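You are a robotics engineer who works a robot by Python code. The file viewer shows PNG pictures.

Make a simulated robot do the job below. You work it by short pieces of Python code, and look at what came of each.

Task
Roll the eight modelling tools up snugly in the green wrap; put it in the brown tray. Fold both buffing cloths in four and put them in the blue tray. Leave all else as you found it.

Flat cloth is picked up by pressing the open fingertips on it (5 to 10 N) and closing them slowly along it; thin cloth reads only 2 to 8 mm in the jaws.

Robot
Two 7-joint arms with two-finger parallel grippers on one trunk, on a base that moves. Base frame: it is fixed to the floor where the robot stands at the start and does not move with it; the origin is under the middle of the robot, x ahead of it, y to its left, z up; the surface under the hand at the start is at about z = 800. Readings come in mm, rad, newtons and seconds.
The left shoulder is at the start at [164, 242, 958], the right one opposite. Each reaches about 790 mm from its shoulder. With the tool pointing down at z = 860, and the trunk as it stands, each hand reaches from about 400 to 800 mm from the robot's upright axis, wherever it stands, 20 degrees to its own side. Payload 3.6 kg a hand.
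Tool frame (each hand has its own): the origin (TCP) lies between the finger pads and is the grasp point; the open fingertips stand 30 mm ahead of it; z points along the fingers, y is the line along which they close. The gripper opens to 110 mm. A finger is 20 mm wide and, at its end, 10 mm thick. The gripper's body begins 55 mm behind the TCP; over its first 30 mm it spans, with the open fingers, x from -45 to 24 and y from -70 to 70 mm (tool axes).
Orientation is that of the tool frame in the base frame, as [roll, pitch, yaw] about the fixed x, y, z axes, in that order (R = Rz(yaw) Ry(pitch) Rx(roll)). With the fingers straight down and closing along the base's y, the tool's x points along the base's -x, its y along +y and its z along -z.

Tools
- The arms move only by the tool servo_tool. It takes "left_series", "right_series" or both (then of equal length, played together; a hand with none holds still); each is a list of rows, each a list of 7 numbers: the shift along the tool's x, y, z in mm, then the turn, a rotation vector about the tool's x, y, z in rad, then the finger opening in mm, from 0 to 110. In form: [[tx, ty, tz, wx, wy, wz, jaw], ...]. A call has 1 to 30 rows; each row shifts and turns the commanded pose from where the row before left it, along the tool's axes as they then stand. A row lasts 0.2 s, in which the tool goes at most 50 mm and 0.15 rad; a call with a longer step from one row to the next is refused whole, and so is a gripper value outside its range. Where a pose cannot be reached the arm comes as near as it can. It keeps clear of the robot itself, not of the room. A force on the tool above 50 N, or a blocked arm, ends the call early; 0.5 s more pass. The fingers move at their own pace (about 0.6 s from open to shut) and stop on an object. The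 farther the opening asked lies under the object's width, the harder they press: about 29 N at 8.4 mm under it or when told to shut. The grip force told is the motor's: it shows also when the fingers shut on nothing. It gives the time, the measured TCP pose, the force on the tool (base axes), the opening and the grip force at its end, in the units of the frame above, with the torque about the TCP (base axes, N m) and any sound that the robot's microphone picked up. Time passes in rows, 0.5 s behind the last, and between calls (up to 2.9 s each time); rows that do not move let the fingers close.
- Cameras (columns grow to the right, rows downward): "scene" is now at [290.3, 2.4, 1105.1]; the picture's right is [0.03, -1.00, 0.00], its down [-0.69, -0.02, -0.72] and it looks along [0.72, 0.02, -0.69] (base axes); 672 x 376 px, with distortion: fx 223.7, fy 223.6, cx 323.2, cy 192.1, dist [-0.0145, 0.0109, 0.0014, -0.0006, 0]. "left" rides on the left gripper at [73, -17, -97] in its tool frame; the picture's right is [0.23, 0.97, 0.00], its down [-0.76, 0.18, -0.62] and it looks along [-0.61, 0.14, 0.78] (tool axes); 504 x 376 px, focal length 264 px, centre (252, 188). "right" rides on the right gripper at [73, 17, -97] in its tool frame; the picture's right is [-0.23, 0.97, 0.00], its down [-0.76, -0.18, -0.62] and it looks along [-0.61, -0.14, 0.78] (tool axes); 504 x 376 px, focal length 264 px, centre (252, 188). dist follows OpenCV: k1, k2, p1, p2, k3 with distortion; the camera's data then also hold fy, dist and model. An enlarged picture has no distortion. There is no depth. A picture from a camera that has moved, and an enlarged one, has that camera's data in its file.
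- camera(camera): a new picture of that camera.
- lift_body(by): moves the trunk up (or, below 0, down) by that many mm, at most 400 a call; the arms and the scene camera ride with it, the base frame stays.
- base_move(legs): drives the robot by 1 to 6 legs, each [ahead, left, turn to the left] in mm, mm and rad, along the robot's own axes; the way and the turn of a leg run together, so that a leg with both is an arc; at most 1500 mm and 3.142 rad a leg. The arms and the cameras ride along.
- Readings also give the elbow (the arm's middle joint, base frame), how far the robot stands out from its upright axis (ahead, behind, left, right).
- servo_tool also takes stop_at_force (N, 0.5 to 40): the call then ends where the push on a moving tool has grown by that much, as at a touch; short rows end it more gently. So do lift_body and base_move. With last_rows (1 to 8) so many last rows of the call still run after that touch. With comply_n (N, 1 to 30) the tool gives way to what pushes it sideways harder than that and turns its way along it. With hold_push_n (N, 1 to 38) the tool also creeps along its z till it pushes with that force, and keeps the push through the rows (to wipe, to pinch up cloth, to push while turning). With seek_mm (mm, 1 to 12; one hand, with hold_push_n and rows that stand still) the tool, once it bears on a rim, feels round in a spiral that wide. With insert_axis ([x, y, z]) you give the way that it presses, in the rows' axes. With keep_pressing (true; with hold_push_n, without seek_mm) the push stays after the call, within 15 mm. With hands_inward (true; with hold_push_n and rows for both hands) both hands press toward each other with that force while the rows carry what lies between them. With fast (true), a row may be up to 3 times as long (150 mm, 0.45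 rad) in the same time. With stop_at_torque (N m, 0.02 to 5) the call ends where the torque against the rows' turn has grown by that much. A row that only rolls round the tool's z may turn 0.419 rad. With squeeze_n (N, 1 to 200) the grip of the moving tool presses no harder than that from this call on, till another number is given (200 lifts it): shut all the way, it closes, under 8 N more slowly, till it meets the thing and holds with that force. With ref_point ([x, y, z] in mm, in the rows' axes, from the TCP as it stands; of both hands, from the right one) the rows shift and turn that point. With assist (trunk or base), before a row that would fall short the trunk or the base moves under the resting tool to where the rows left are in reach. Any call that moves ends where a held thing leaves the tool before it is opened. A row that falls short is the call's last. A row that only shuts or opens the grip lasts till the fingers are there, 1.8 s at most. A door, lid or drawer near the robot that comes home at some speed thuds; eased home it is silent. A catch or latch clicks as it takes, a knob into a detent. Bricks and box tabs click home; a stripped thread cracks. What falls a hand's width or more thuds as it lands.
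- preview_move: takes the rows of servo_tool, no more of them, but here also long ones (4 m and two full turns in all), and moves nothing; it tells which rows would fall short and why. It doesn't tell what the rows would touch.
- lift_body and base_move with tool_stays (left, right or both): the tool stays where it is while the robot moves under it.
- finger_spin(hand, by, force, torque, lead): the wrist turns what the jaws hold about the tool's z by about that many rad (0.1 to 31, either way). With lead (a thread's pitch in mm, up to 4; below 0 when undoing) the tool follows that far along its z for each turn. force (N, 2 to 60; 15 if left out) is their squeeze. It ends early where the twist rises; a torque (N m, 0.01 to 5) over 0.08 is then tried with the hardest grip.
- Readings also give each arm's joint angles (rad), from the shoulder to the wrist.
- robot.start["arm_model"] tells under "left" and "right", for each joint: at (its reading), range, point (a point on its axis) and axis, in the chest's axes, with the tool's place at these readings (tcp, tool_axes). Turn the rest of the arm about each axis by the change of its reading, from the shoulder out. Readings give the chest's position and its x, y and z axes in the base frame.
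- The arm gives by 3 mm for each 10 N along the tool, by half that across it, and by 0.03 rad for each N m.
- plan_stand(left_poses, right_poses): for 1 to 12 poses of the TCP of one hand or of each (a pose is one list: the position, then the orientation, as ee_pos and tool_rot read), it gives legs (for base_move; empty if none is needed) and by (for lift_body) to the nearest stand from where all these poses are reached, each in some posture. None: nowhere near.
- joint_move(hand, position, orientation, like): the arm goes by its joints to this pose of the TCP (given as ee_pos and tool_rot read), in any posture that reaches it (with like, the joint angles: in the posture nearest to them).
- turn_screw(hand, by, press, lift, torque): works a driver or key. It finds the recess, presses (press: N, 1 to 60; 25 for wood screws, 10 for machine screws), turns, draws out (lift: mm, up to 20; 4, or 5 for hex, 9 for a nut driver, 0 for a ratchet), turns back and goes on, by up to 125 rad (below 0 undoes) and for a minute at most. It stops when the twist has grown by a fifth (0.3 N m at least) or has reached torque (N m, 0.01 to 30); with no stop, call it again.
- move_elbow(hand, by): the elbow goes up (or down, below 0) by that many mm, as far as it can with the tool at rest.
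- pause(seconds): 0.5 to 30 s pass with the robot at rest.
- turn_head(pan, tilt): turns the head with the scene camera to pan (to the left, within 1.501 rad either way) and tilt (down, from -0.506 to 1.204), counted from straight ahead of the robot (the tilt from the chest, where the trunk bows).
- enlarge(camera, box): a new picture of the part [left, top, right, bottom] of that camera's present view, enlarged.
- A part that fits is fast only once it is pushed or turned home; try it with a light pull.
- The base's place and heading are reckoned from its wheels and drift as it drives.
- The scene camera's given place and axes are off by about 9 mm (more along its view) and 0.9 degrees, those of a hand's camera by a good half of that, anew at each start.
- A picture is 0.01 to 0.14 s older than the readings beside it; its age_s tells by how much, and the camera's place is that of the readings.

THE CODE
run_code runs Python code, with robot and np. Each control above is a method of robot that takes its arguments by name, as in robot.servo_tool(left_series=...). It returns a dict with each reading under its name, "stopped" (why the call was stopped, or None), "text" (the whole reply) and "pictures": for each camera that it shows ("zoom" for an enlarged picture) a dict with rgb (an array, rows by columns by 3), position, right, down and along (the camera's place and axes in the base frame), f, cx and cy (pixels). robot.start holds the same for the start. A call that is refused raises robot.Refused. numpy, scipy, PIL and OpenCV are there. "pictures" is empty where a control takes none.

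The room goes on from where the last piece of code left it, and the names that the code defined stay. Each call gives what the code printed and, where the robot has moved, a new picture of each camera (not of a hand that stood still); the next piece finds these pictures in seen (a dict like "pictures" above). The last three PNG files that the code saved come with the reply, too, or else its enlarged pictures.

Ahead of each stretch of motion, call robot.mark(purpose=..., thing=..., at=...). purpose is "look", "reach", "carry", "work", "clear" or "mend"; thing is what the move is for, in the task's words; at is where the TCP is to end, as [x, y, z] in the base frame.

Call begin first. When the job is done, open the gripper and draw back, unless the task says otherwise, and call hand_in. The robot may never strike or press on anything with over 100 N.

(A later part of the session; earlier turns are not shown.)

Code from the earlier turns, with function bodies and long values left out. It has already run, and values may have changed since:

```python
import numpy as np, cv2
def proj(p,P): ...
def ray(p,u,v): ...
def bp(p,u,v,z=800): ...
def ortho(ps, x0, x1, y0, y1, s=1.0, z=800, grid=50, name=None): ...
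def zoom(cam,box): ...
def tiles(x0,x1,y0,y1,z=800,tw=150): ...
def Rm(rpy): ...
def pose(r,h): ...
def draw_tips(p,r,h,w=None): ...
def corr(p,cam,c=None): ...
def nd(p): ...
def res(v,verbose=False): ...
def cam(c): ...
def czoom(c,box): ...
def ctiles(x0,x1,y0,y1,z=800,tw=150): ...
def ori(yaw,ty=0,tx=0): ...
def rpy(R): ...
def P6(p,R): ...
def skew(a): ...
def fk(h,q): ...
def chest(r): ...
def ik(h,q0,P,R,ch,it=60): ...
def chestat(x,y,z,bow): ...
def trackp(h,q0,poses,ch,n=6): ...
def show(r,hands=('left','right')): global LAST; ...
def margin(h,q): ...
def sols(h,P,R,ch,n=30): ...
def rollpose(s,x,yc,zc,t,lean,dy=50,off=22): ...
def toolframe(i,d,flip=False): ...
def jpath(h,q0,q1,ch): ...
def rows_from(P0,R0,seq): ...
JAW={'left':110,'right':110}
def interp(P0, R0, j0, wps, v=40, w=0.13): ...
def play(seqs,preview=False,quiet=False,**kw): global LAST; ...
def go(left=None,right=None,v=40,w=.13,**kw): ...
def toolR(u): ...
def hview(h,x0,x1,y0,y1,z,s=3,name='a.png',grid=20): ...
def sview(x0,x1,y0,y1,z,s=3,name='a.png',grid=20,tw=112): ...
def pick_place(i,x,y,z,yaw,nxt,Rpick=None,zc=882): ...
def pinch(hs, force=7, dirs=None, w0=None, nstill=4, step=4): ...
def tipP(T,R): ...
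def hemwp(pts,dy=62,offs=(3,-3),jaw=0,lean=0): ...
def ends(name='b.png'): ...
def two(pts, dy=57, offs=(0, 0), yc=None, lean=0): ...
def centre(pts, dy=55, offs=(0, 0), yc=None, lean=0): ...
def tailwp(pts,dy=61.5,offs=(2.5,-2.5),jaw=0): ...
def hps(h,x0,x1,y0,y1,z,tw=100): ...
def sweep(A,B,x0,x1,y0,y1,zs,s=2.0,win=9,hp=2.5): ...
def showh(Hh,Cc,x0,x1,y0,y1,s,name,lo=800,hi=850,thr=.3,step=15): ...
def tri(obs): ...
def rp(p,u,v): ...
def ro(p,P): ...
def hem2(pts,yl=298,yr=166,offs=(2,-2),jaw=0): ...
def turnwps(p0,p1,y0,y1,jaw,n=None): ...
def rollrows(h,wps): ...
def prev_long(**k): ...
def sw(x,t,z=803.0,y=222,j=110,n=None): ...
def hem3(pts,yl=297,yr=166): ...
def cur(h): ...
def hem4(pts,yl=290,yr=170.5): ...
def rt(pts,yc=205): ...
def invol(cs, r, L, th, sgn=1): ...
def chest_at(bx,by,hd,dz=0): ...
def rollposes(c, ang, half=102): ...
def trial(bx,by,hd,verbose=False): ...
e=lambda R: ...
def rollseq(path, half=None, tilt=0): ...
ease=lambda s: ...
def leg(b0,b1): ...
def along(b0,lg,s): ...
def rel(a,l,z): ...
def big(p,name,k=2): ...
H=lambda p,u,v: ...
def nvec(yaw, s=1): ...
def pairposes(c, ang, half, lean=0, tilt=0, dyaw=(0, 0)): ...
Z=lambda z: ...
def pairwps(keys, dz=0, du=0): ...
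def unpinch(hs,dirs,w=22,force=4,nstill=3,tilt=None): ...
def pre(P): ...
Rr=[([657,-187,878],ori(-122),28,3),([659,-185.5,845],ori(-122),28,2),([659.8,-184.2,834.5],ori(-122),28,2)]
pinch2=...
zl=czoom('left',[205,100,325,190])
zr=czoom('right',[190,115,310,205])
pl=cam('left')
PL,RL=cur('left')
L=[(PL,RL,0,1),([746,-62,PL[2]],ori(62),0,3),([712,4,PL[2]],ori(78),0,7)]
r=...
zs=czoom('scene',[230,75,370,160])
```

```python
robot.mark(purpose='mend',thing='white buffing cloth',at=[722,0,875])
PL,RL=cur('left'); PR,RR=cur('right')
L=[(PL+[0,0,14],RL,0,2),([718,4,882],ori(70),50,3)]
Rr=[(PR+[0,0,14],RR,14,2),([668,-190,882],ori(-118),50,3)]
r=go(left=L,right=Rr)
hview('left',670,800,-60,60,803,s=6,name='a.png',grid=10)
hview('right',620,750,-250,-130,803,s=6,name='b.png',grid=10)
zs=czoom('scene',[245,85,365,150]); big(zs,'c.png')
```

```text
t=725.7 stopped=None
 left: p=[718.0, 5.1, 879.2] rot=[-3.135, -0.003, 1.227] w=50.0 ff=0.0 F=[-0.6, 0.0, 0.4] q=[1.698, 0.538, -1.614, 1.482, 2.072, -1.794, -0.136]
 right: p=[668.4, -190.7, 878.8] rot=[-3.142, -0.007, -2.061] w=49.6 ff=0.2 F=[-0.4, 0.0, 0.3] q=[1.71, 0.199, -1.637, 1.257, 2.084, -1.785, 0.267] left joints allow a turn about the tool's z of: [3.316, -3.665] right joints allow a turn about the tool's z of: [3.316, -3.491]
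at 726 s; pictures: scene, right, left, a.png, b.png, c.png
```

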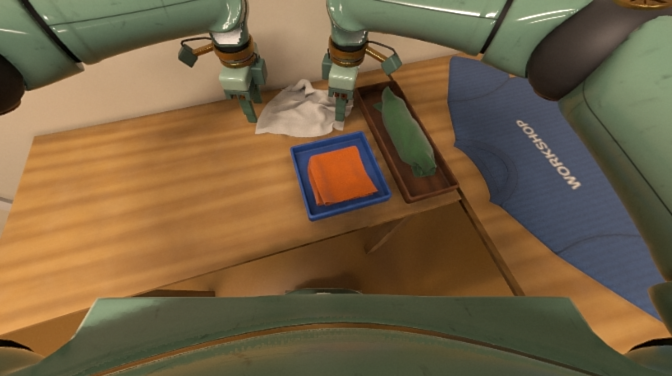

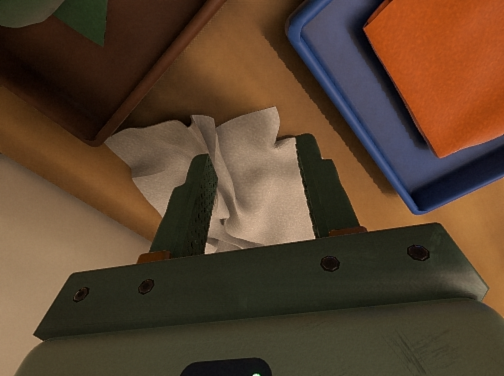

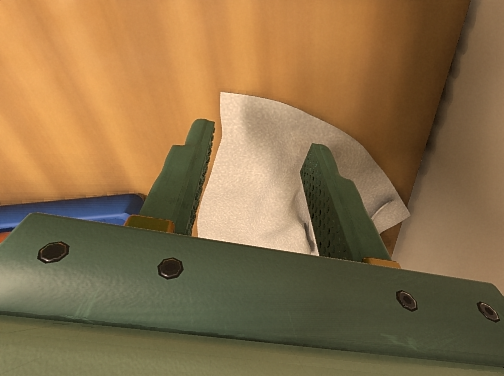

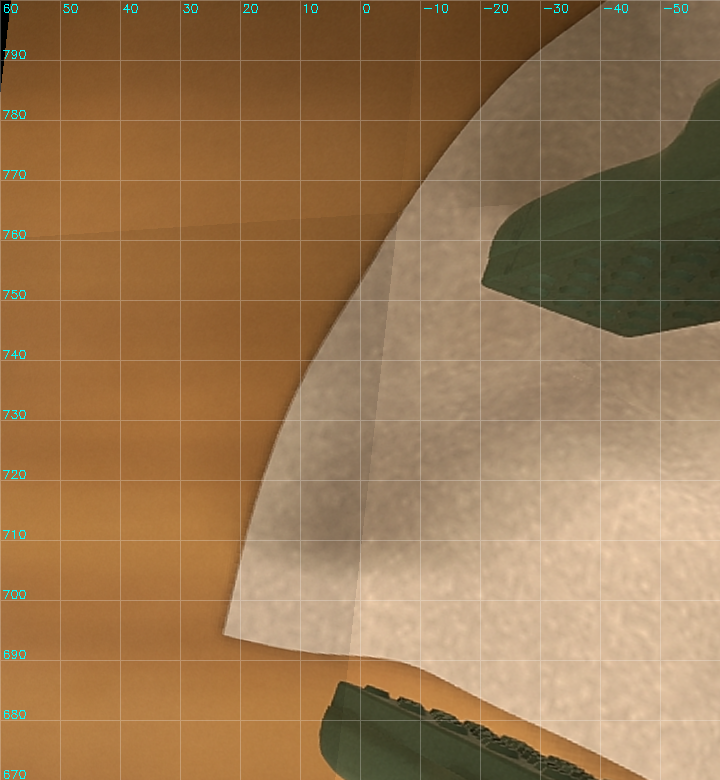

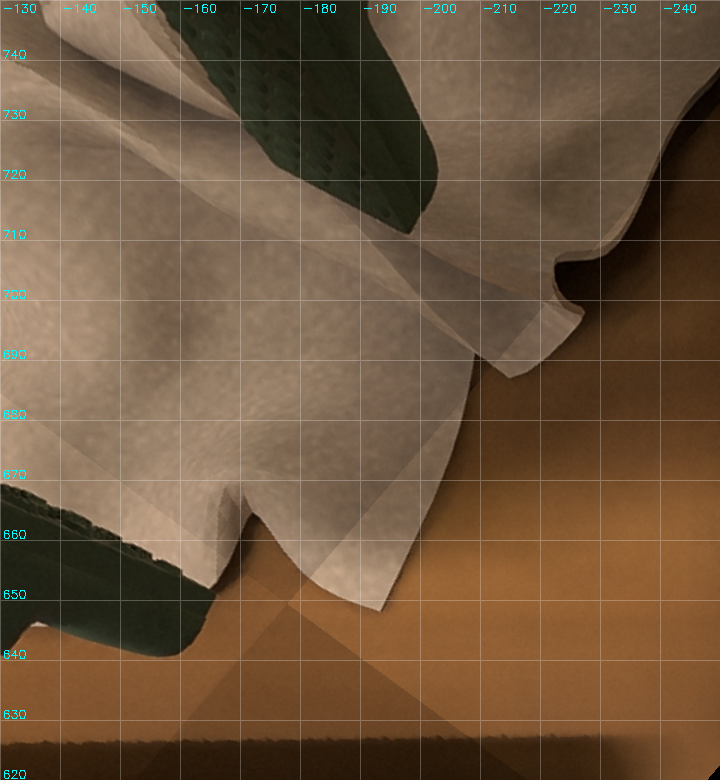

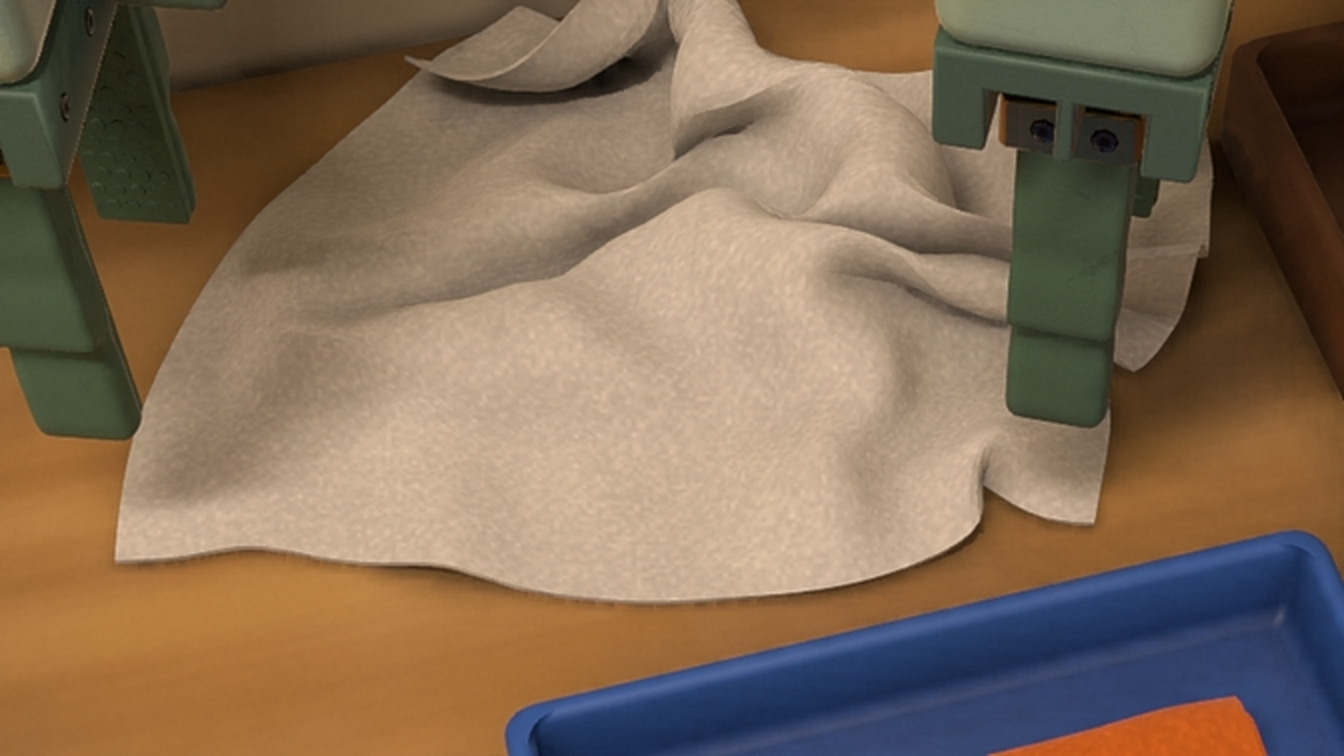

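```python
robot.mark(purpose='mend',thing='white buffing cloth',at=[720,1,832])
L=[([720,1.5,862],ori(70),50,5),([720,1,835],ori(70),50,3)]
Rr=[([676,-181,868],ori(-75),42,6),([677,-180,850],ori(-67),42,1),([677,-180,834],ori(-67),42,2)]
r=go(left=L,right=Rr,preview=True)
if 'every row' in r['text']:
    r=go(left=L,right=Rr)
    seqs={}
    for h,js in (('left',(47,44,41,38,35,32,29,26,23)),('right',(42,42,39,36,33,30,27,24,21))):
        P,R=cur(h); seqs[h]=[(P,R,JAW[h])]*5+[(P,R,j) for j in js]+[(P,R,js[-1])]
    r=play(seqs,hold_push_n=9.5)
    ends('a.png')
```

```text
every row is in reach
t=727.8 stopped=None
 left: p=[719.6, 0.4, 834.8] rot=[3.142, -0.004, 1.22] w=50.0 ff=0.0 F=[-0.6, 0.2, 0.5] q=[1.607, 0.51, -1.613, 1.433, 1.958, -1.716, -0.19]
 right: p=[678.0, -180.6, 833.7] rot=[3.138, 0.0, -1.169] w=43.6 ff=0.1 F=[-0.3, 0.1, 0.6] q=[1.543, 0.134, -1.503, 1.14, 1.915, -1.822, -0.665] left joints allow a turn about the tool's z of: [2.967, -3.665] right joints allow a turn about the tool's z of: [4.189, -2.269]
t=732.4 stopped=None
 left: p=[719.3, 0.8, 832.4] rot=[3.136, 0.004, 1.22] w=22.6 ff=1.2 F=[-1.3, 0.1, 9.7] q=[1.595, 0.513, -1.607, 1.431, 1.946, -1.702, -0.202]
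 right: p=[677.5, -179.4, 831.7] rot=[-3.129, -0.001, -1.175] w=20.8 ff=0.6 F=[1.6, 0.6, 8.9] q=[1.534, 0.138, -1.501, 1.15, 1.894, -1.805, -0.663] left joints allow a turn about the tool's z of: [2.793, -3.665] right joints allow a turn about the tool's z of: [4.189, -2.269]
at 732 s; pictures: scene, right, left, a.png
```

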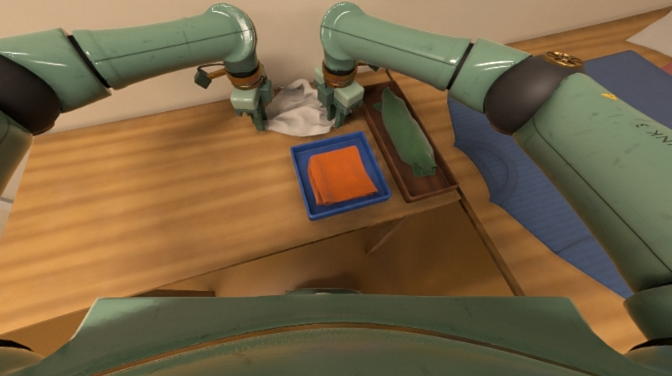

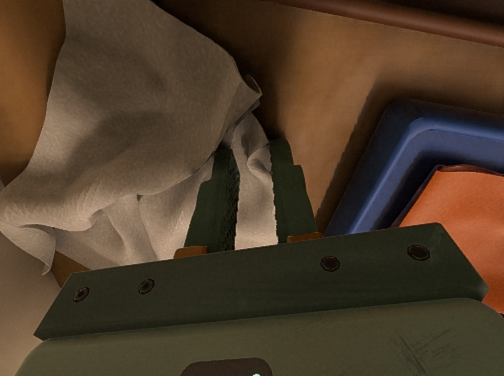

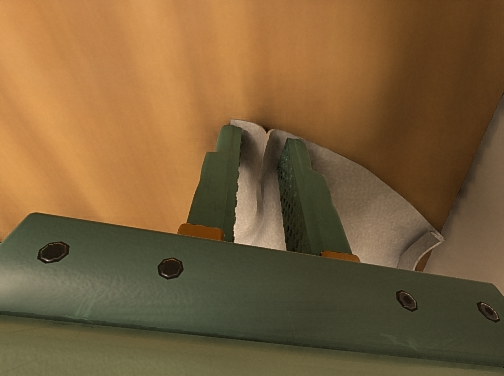

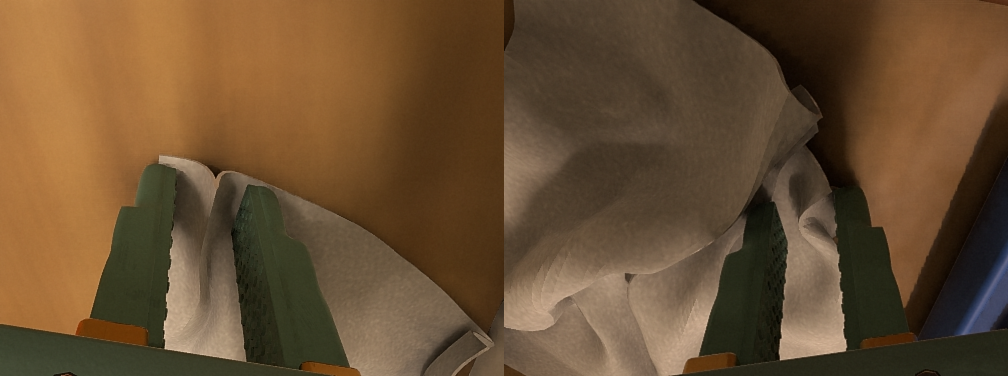

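```python
seqs={}
for h in ('left','right'):
    P,R=cur(h); seqs[h]=[(P,R,JAW[h])]*2+[(P,R,j) for j in (17,13,0,0)]
r=play(seqs,hold_push_n=7)
ends('a.png')
```

```text
t=739.0 stopped=None
 left: p=[719.5, 0.8, 832.5] rot=[3.135, 0.005, 1.222] w=4.4 ff=3.2 F=[0.4, -1.2, 7.0] q=[1.595, 0.515, -1.606, 1.435, 1.944, -1.702, -0.199]
 right: p=[677.3, -179.5, 831.9] rot=[-3.131, 0.0, -1.173] w=2.6 ff=28.8 F=[1.4, 0.7, 7.2] q=[1.534, 0.141, -1.499, 1.154, 1.895, -1.806, -0.661] left joints allow a turn about the tool's z of: [2.967, -3.665] right joints allow a turn about the tool's z of: [4.189, -2.269]
at 739 s; pictures: scene, right, left, a.png
```

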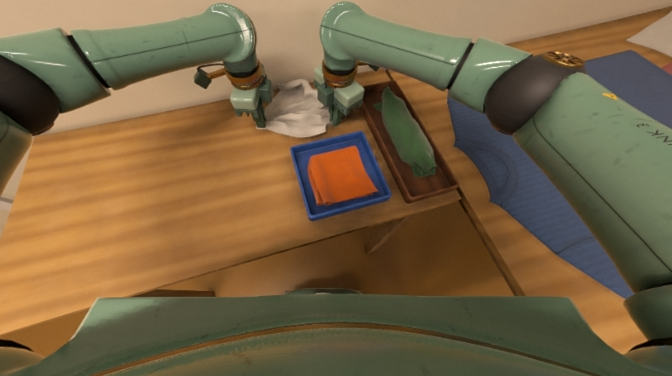

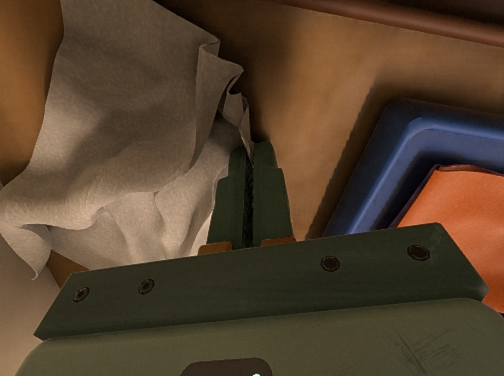

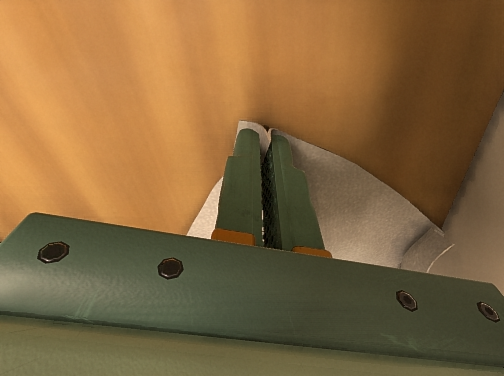

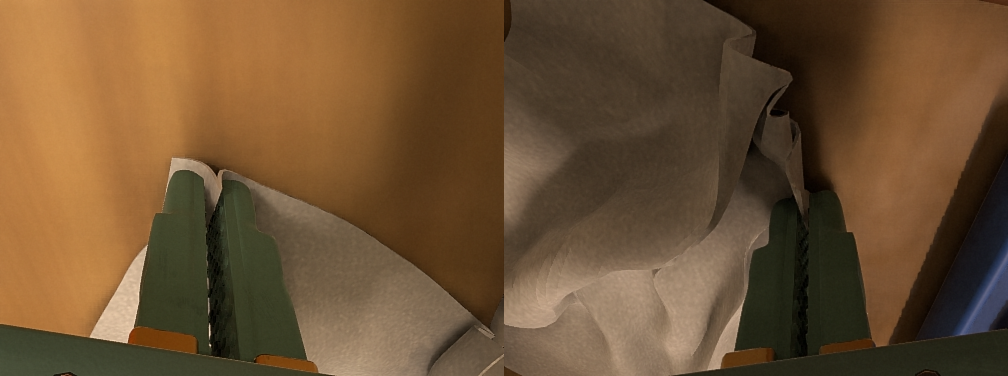

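```python
robot.mark(purpose='work',thing='white buffing cloth',at=[690,135,1100])
DY=(-5,34)
keys=[([698,-89,835],-13,93,0,2,0,0,DY),([697,-75,930],-14,95,0,3,0,0,DY),([697,-45,1020],-15,96,0,3,0,0,DY),([700,-22,1072],-15.5,96,0,3,0,0,DY)]
W=pairwps(keys)
r=go(left=W['left'],right=W['right'],preview=True)
if 'every row' in r['text']:
    r=go(left=W['left'],right=W['right'])
    if not r['stopped']:
        r=robot.base_move(legs=[[0,0,0.275]]); show(r); print(r['robot x, y, heading'])
    zs=czoom('scene',[170,0,380,140]); big(zs,'a.png')
    ends('b.png')
```

```text
every row is in reach
t=741.7 stopped=None
 left: p=[727.4, 67.9, 1099.9] rot=[-3.135, -0.005, 1.208] w=2.4 ff=28.6 F=[-0.8, -0.1, 0.2] q=[2.164, 0.637, -1.628, 1.412, 2.662, -2.253, -0.058]
 right: p=[677.2, -114.1, 1098.6] rot=[3.133, 0.002, -1.243] w=2.6 ff=28.7 F=[-0.3, 0.0, 0.1] q=[2.079, -0.089, -1.47, 0.887, 2.601, -2.293, -0.314] left joints allow a turn about the tool's z of: [3.491, -3.491] right joints allow a turn about the tool's z of: [3.491, -3.142]
t=743.6 stopped=None
 left: p=[687.4, 225.5, 1099.9] rot=[-3.135, -0.005, 1.478] w=2.2 ff=29.2 F=[-0.6, 0.0, 0.2] q=[2.166, 0.637, -1.63, 1.414, 2.662, -2.253, -0.058]
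 right: p=[687.9, 36.6, 1098.5] rot=[3.133, 0.002, -0.974] w=2.6 ff=28.6 F=[-0.2, 0.5, 0.6] q=[2.077, -0.089, -1.47, 0.888, 2.599, -2.293, -0.314]
[125.7, 3.9, -0.001]
at 744 s; pictures: scene, right, left, a.png, b.png
```

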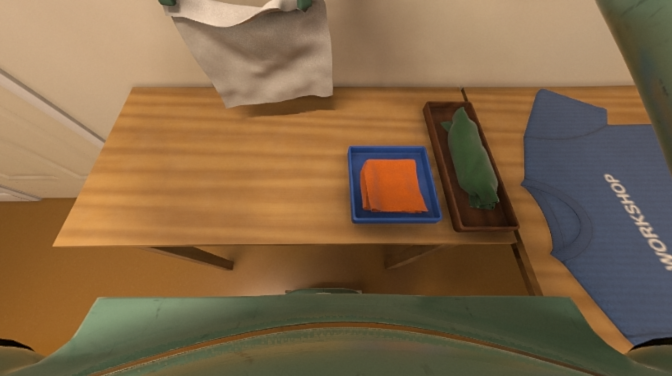

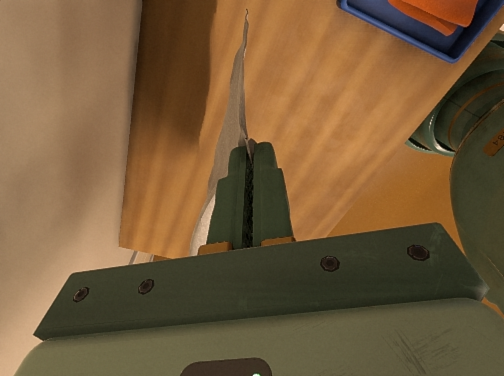

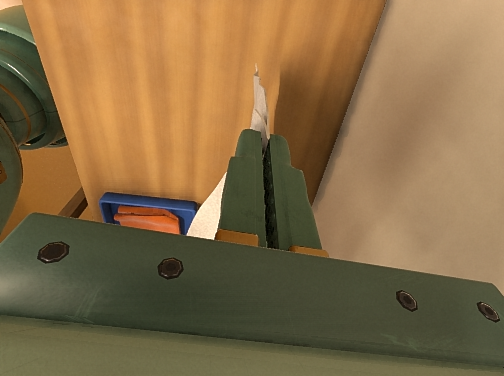

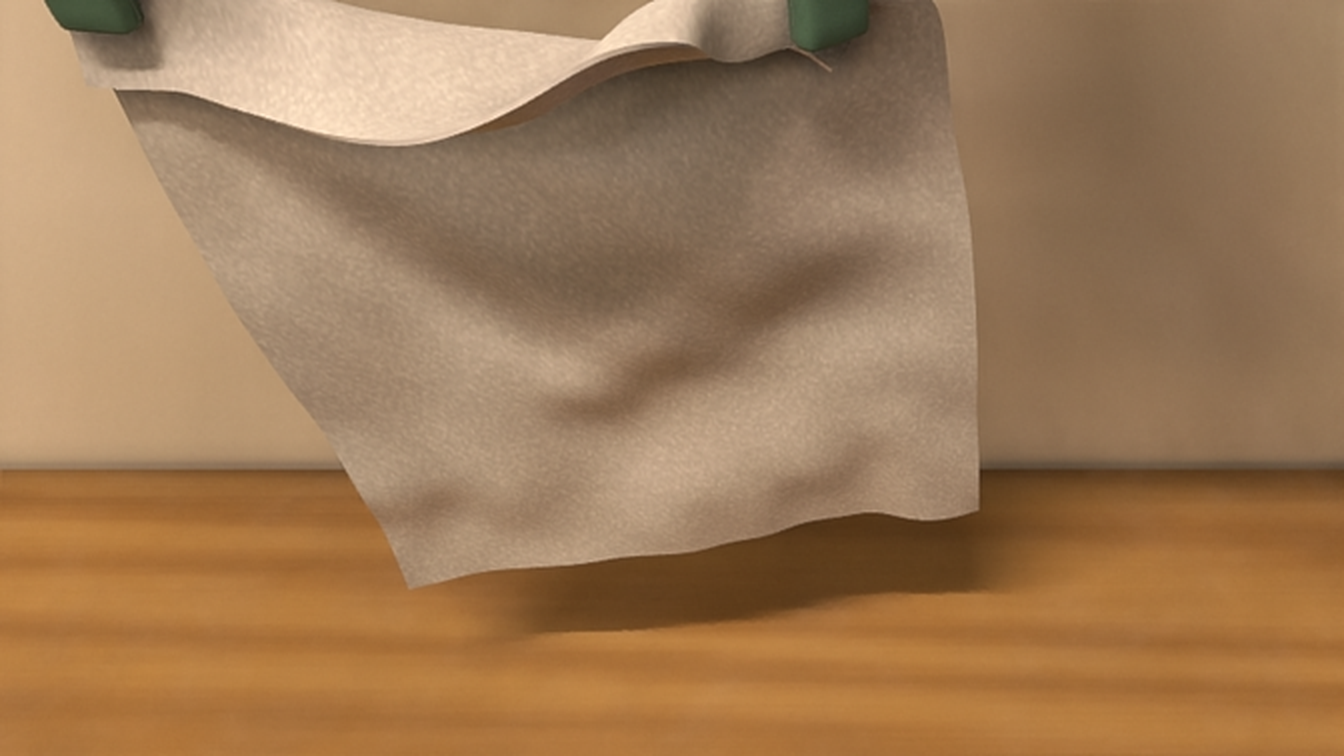

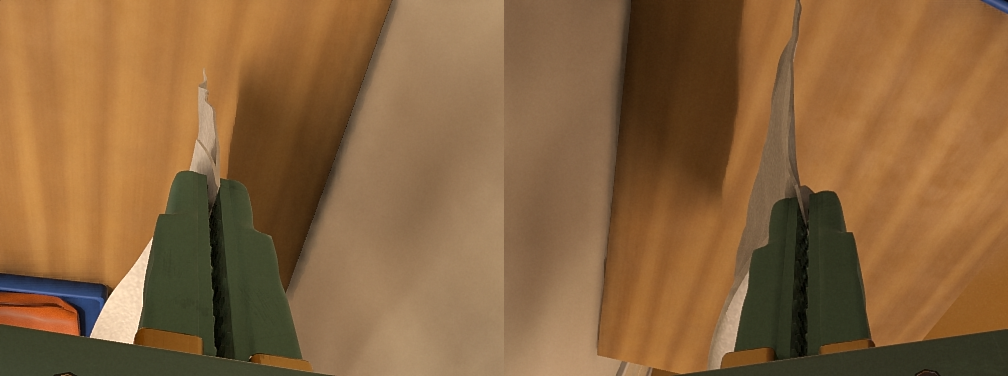

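```python
pl=cam('left'); pr=cam('right')
print('left bottom',tri([H(zs,409,588),rp(pl,257,64)]))
print('right bottom',tri([H(zs,979,510),rp(pr,247,9)]))
print('right top side',np.round(bp(zs,940/2,10/2,1070)))
```

```text
left bottom (array([685.3, 224. , 866.3]), [3.3, 3.3])
right bottom (array([716.2, -16.5, 878.8]), [1.2, 1.2])
right top side [ 689.    4. 1070.]
at 744 s; pictures: none, as the robot has not moved
```

```python
robot.mark(purpose='work',thing='white buffing cloth',at=[474,152,836])
keys=[([x,y,z],0,95.5,0,n,0,t,DY) for x,y,z,n,t in[(704,148,1035,2,0),(706,152,1012,2,0),(690,152,991,2,0),(632,152,946,4,0),(547,152,868,5,0),(490,152,820,4,1),(474,152,806,3,2)]]
W=pairwps(keys)
r=go(left=W['left'],right=W['right'],preview=True)
if 'every row' in r['text']:
    r=go(left=W['left'],right=W['right'])
    ends('a.png')
```

```text
every row is in reach
t=749.1 stopped=None
 left: p=[475.1, 248.1, 837.1] rot=[-3.107, 0.0, 1.484] w=2.2 ff=28.9 F=[-0.6, -0.1, 0.5] q=[1.546, 1.129, -1.702, 2.393, 1.806, -1.716, 0.157]
 right: p=[474.4, 56.7, 835.6] rot=[3.114, 0.017, -0.979] w=2.6 ff=29.3 F=[-0.2, 0.3, 0.5] q=[1.618, 0.042, -1.742, 1.866, 1.927, -1.735, 0.216] left joints allow a turn about the tool's z of: [3.142, -2.793] right joints allow a turn about the tool's z of: [3.491, -3.665]
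at 749 s; pictures: scene, right, left, a.png
```

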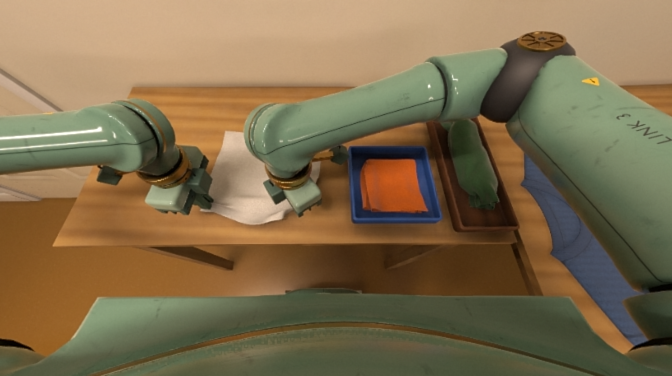

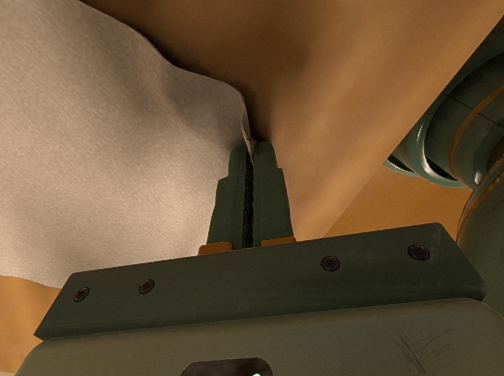

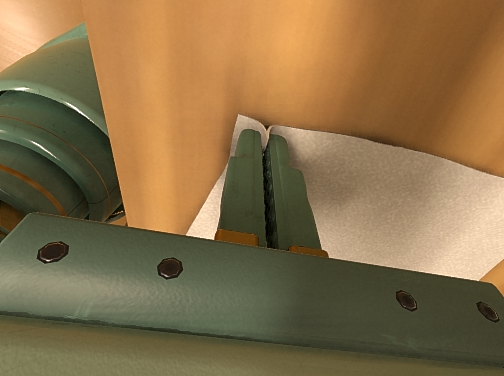

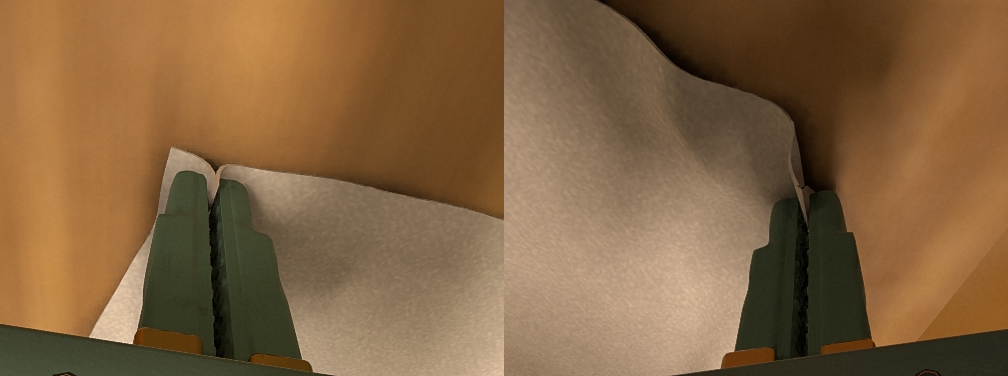

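```python
robot.mark(purpose='clear',thing='white buffing cloth',at=[560,145,900])
PL,RL=cur('left'); PR,RR=cur('right'); nl=nvec(85); nr=nvec(-56,-1)
RL2=ori(85,1.5); RR2=ori(-56)
pl0=np.array([475,248,833.2]); pr0=np.array([474,56.5,832.2])
L=[(pl0,RL2,0,1),(pl0,RL2,6,1),(pl0-15*nl,RL2,38,5),(pl0-15*nl,RL2,38,1),(pl0-8*nl+[0,0,24],ori(85,6),38,2),([505,255,882],ori(88,3),42,2),([550,262,900],ori(90),46,3)]
Rr=[(pr0,RR2,0,1),(pr0,RR2,6,1),(pr0-16*nr,RR2,36,5),(pr0-16*nr,RR2,36,1),(pr0-16*nr+[0,0,24],RR2,36,2),([500,32,882],ori(-72),42,2),([560,16,900],ori(-90),46,3)]
r=go(left=L,right=Rr,preview=True)
if 'every row' in r['text']:
    r=go(left=L,right=Rr)
    sview(390,720,-30,310,802,s=3,name='c.png',grid=20)
    hview('left',400,720,150,300,802,s=3.3,name='a.png',grid=20)
    hview('right',400,720,-30,120,802,s=3.3,name='b.png',grid=20)
```

```text
every row is in reach
t=752.7 stopped=None
 left: p=[549.8, 261.5, 900.4] rot=[3.141, 0.005, 1.571] w=45.0 ff=0.0 F=[-0.8, 0.0, 0.3] q=[1.717, 1.089, -1.604, 2.189, 2.072, -1.827, 0.105]
 right: p=[561.0, 16.0, 900.1] rot=[3.138, 0.004, -1.573] w=44.6 ff=0.0 F=[-0.5, -0.2, 0.6] q=[1.819, 0.187, -1.707, 1.773, 2.112, -1.721, 0.541] left joints allow a turn about the tool's z of: [3.665, -2.967] right joints allow a turn about the tool's z of: [3.316, -4.014]
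at 753 s; pictures: scene, right, left, c.png, a.png, b.png
```

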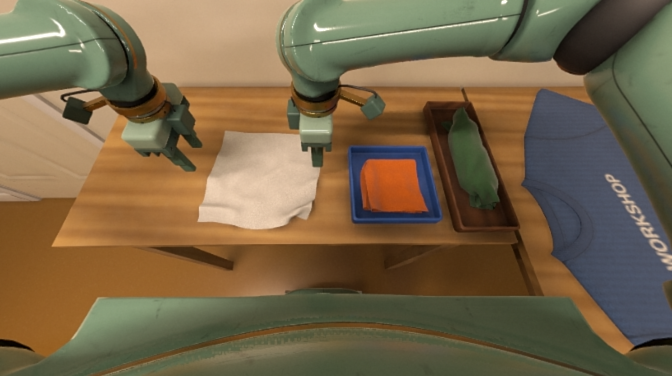

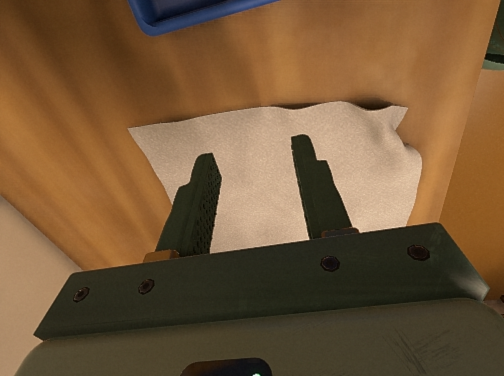

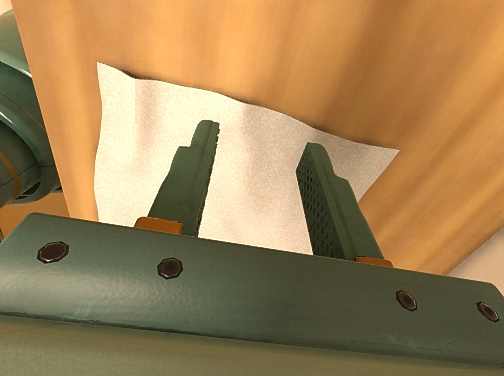

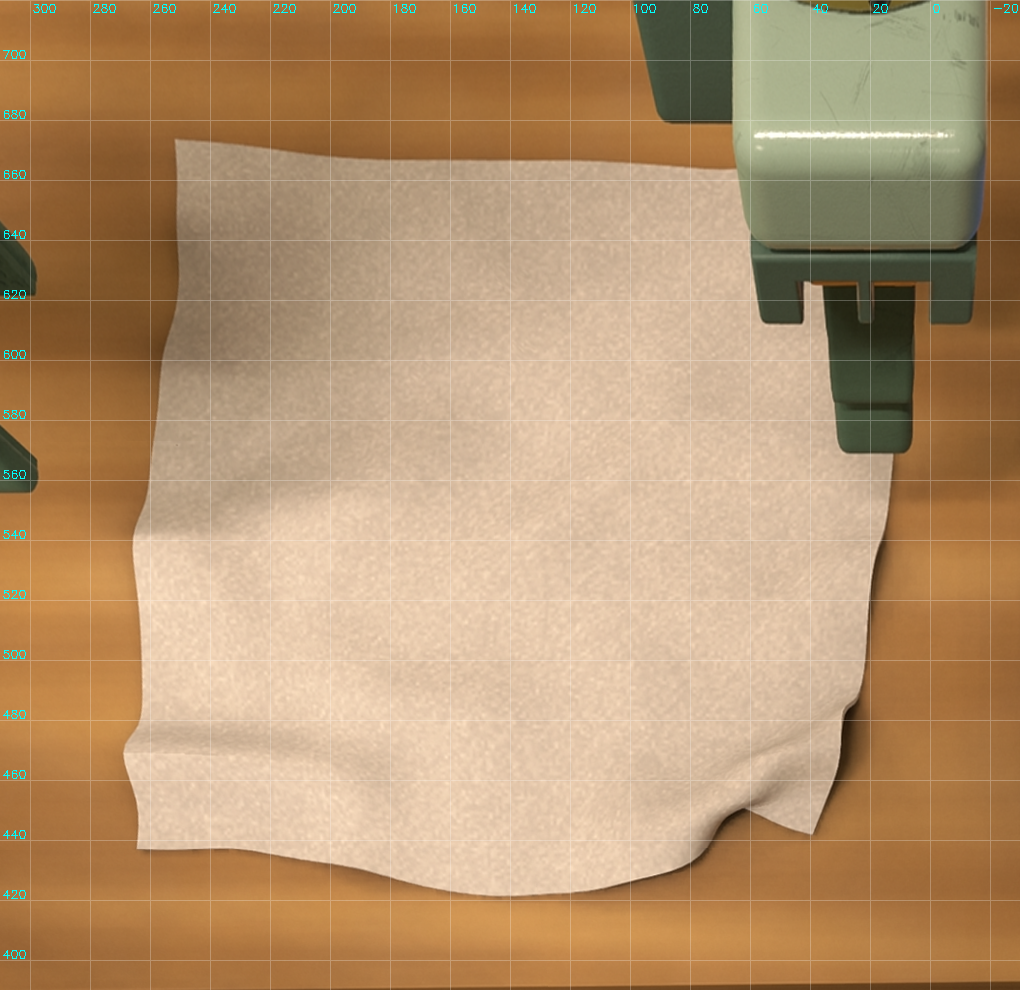

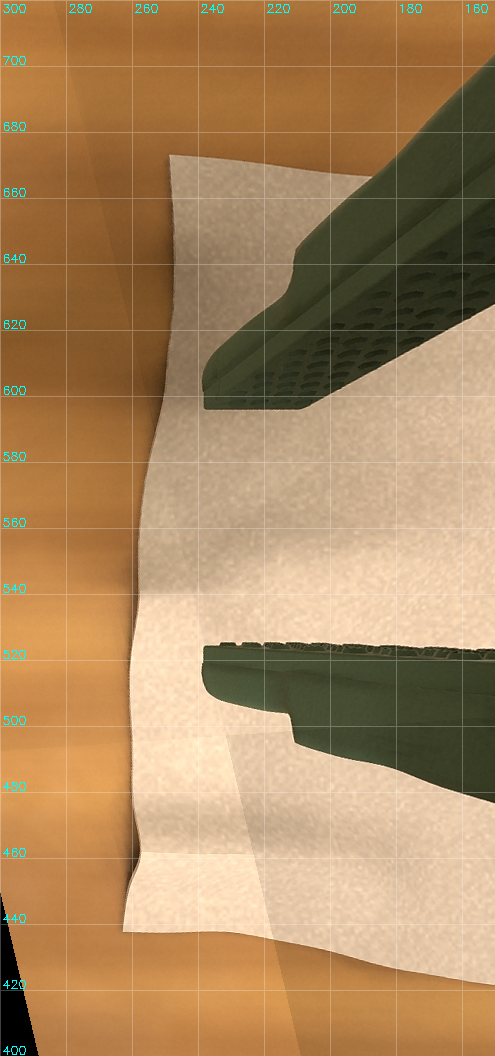

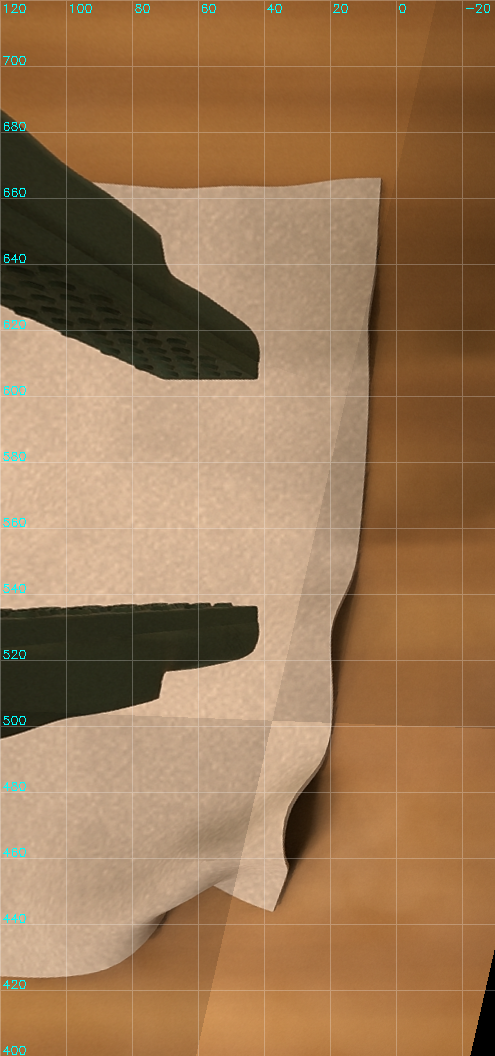

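```python
robot.mark(purpose='work',thing='white buffing cloth',at=[457,46,832])
Rq=ori(-58); nr=nvec(-58,-1); p=np.array([465,51.5,0])
r=go(right=[(p+Z(856),Rq,36,5),(p+Z(833),Rq,36,3)],quiet=True)
P,R=cur('right')
r=play({'right':[(P,R,36)]*4+[(P-nr*(j-36)/2,R,j) for j in (40,44,48,52,56,60)]+[(P-nr*12,R,60)]},hold_push_n=5)
robot.mark(purpose='reach',thing='white buffing cloth',at=[547,136,833])
P,R=cur('right')
L=[([550,260,895],ori(90),47,2),([550.5,249,860],ori(88.3),48,4),([550.5,247.5,848],ori(88.3),48,2)]
Rr=[(P+[0,0,26],R,60,2),([530,28,864],ori(-86),50,4),([543.5,25,850],ori(-91.7),48,2)]
r=go(left=L,right=Rr)
sview(390,720,-30,310,802,s=3,name='c.png',grid=20)
hview('right',400,720,-30,120,802,s=3.3,name='b.png',grid=20)
```

```text
t=757.2 stopped=None
 right: p=[454.6, 44.6, 831.5] rot=[3.14, -0.001, -1.011] w=60.2 ff=0.1 F=[1.0, 0.9, 4.4] q=[1.628, 0.056, -1.782, 1.97, 1.873, -1.721, 0.342] right joints allow a turn about the tool's z of: [2.793, -3.491]
t=759.2 stopped=None
 left: p=[550.9, 247.9, 847.0] rot=[-3.136, -0.001, 1.541] w=48.0 ff=0.0 F=[-0.7, 0.1, 0.5] q=[1.58, 1.025, -1.63, 2.147, 1.89, -1.73, 0.066]
 right: p=[543.9, 25.3, 847.5] rot=[-3.142, -0.007, -1.595] w=49.2 ff=0.0 F=[-0.8, 0.6, 0.6] q=[1.721, 0.141, -1.775, 1.772, 1.967, -1.651, 0.599] left joints allow a turn about the tool's z of: [3.142, -2.967] right joints allow a turn about the tool's z of: [3.142, -3.84]
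at 759 s; pictures: scene, right, left, c.png, b.png
```

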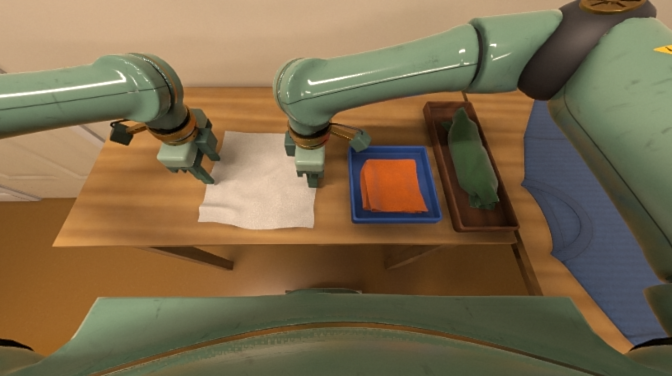

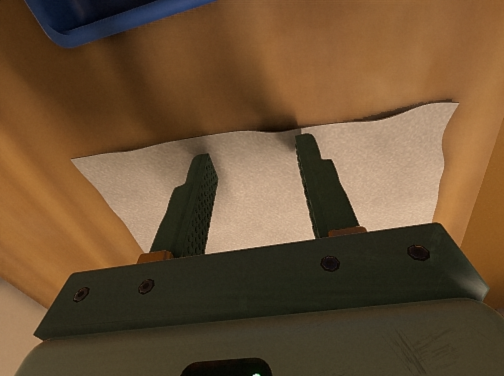

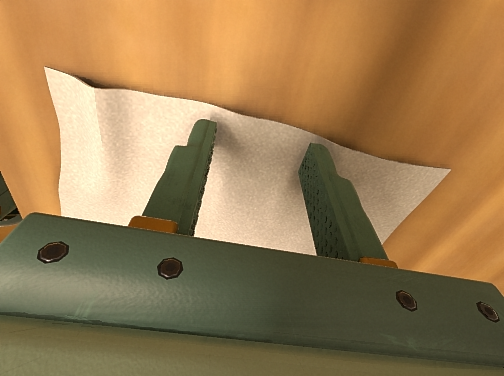

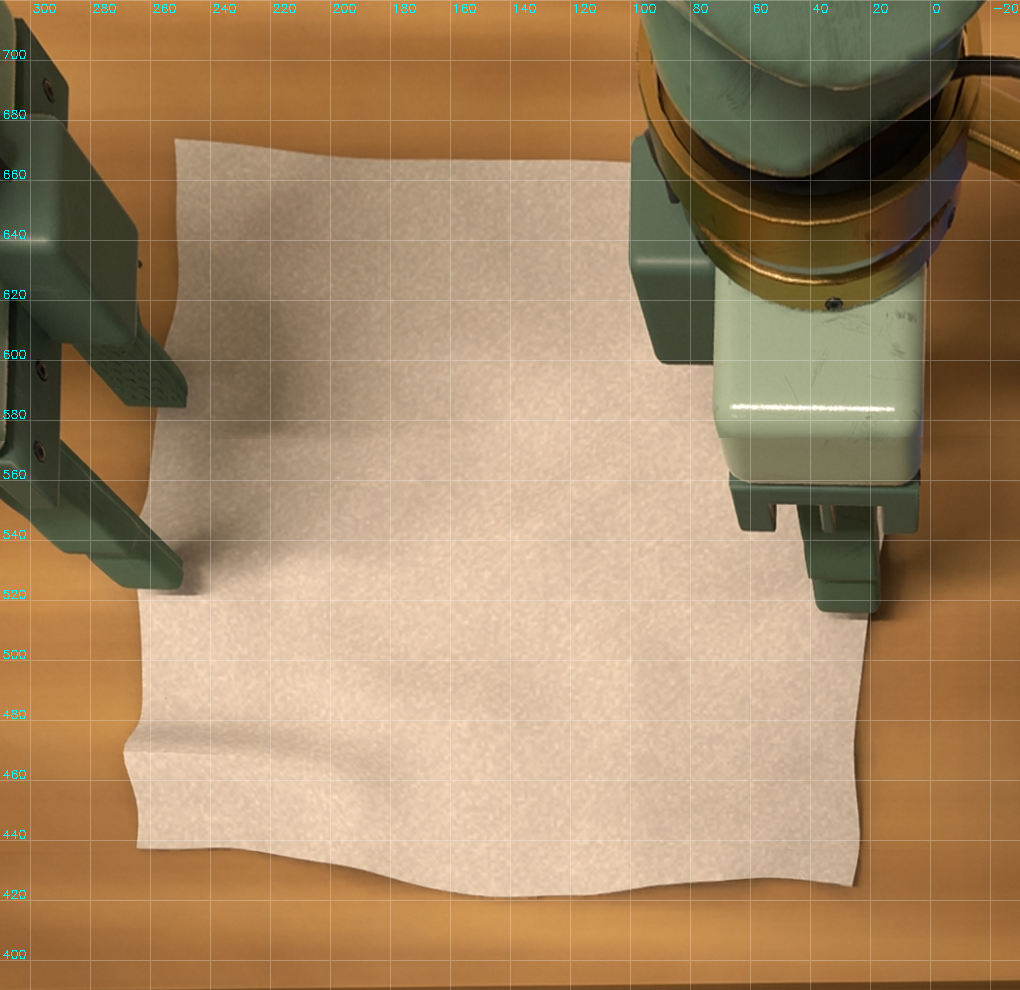

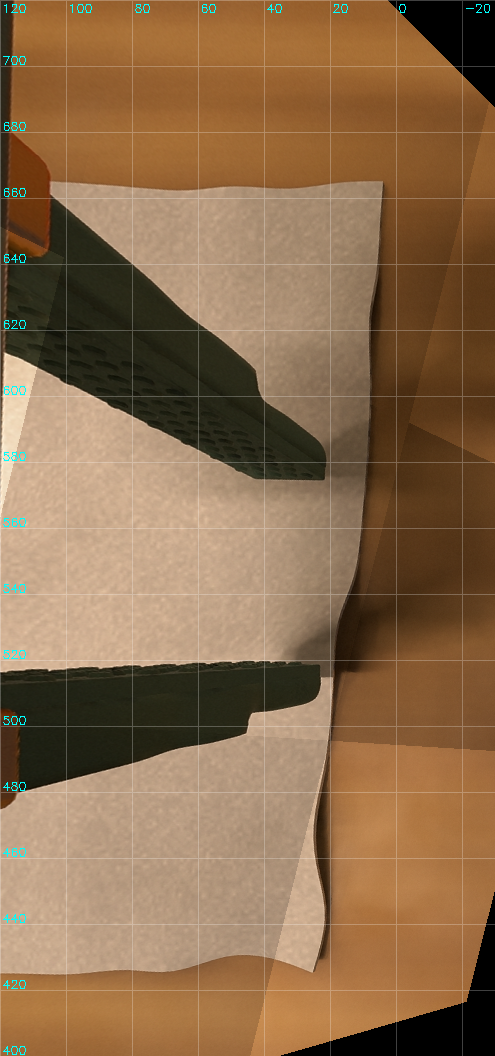

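```python
L=[([551.5,246.5,834.5],ori(87),48,3)]; Rr=[([544.5,27,833.5],ori(-94),48,3)]
r=go(left=L,right=Rr,quiet=True)
r=pinch2(['left','right'],force=9.5,nstill=5,last=15)
ends('a.png')
sview(420,690,-10,290,802,s=3.3,name='c.png',grid=10)
```

```text
t=771.3 stopped=None
 left: p=[550.7, 245.9, 832.9] rot=[3.137, 0.002, 1.517] w=6.8 ff=3.1 F=[-1.5, 0.2, 8.9] q=[1.536, 1.016, -1.63, 2.133, 1.831, -1.696, 0.033]
 right: p=[543.2, 27.0, 831.4] rot=[-3.137, 0.01, -1.646] w=6.8 ff=3.5 F=[0.3, 0.9, 10.5] q=[1.686, 0.141, -1.792, 1.761, 1.906, -1.613, 0.632] left joints allow a turn about the tool's z of: [2.967, -2.967] right joints allow a turn about the tool's z of: [3.142, -3.84]
at 771 s; pictures: scene, right, left, a.png, c.png
```

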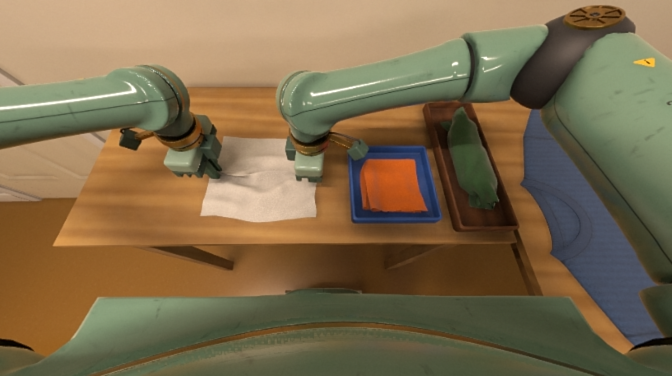

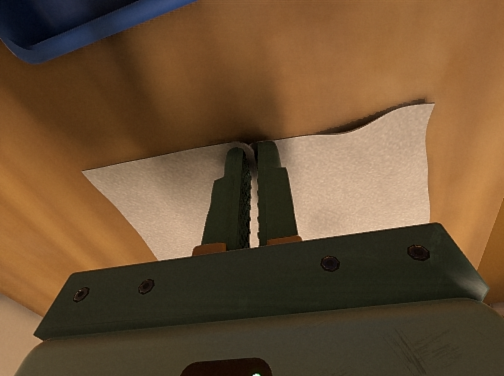

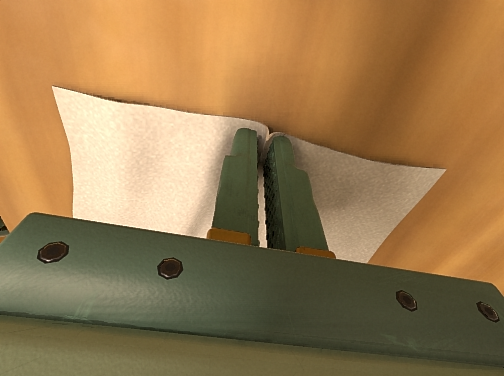

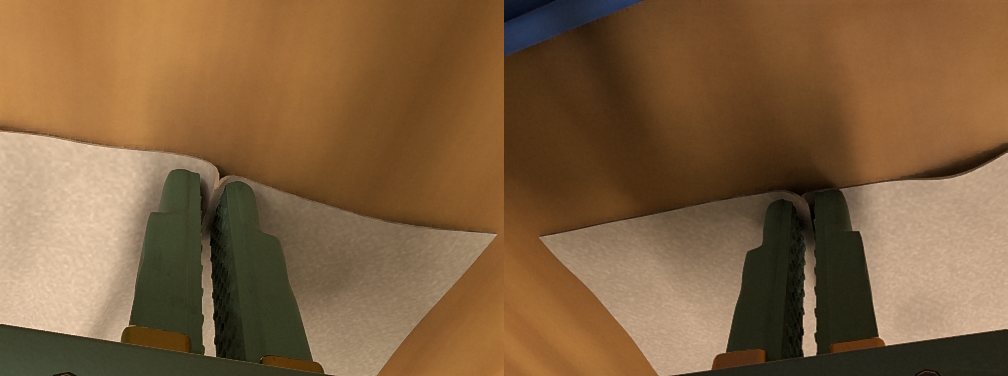

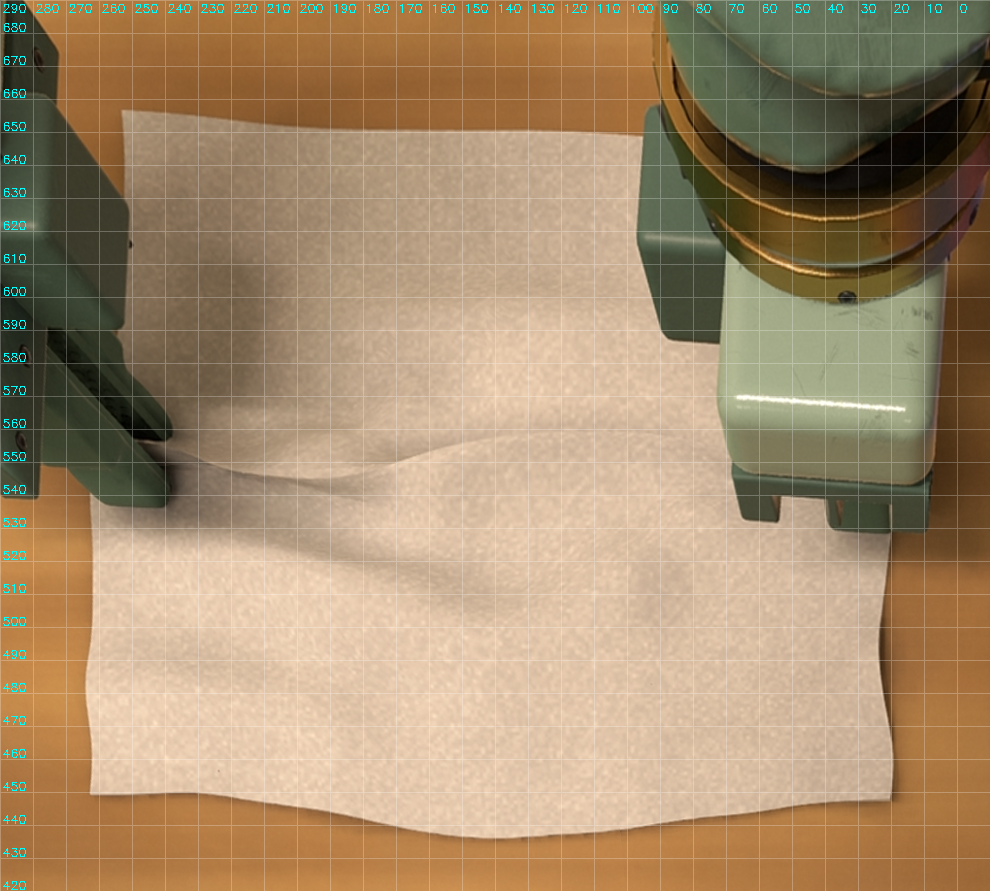

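```python
rows=[[0,0,-1.5,0,0,0,0],[0,0,-1.5,0,0,0,0],[0,0,0,0,0,0,0],[0,0,0,0,0,0,0]]
r=robot.servo_tool(left_series=rows,right_series=rows); show(r)
pl=cam('left'); pr=cam('right')
```

```text
t=772.7 stopped=None
 left: p=[551.1, 245.9, 833.0] rot=[3.138, 0.0, 1.517] w=2.4 ff=26.6 F=[0.2, 0.3, 4.3] q=[1.536, 1.016, -1.63, 2.136, 1.831, -1.698, 0.035]
 right: p=[543.9, 26.8, 831.4] rot=[-3.138, 0.009, -1.646] w=2.4 ff=28.0 F=[-0.7, -0.1, 3.1] q=[1.688, 0.141, -1.792, 1.761, 1.909, -1.614, 0.632] left joints allow a turn about the tool's z of: [3.142, -2.967] right joints allow a turn about the tool's z of: [3.142, -3.84]
at 773 s; pictures: scene, right, left
```

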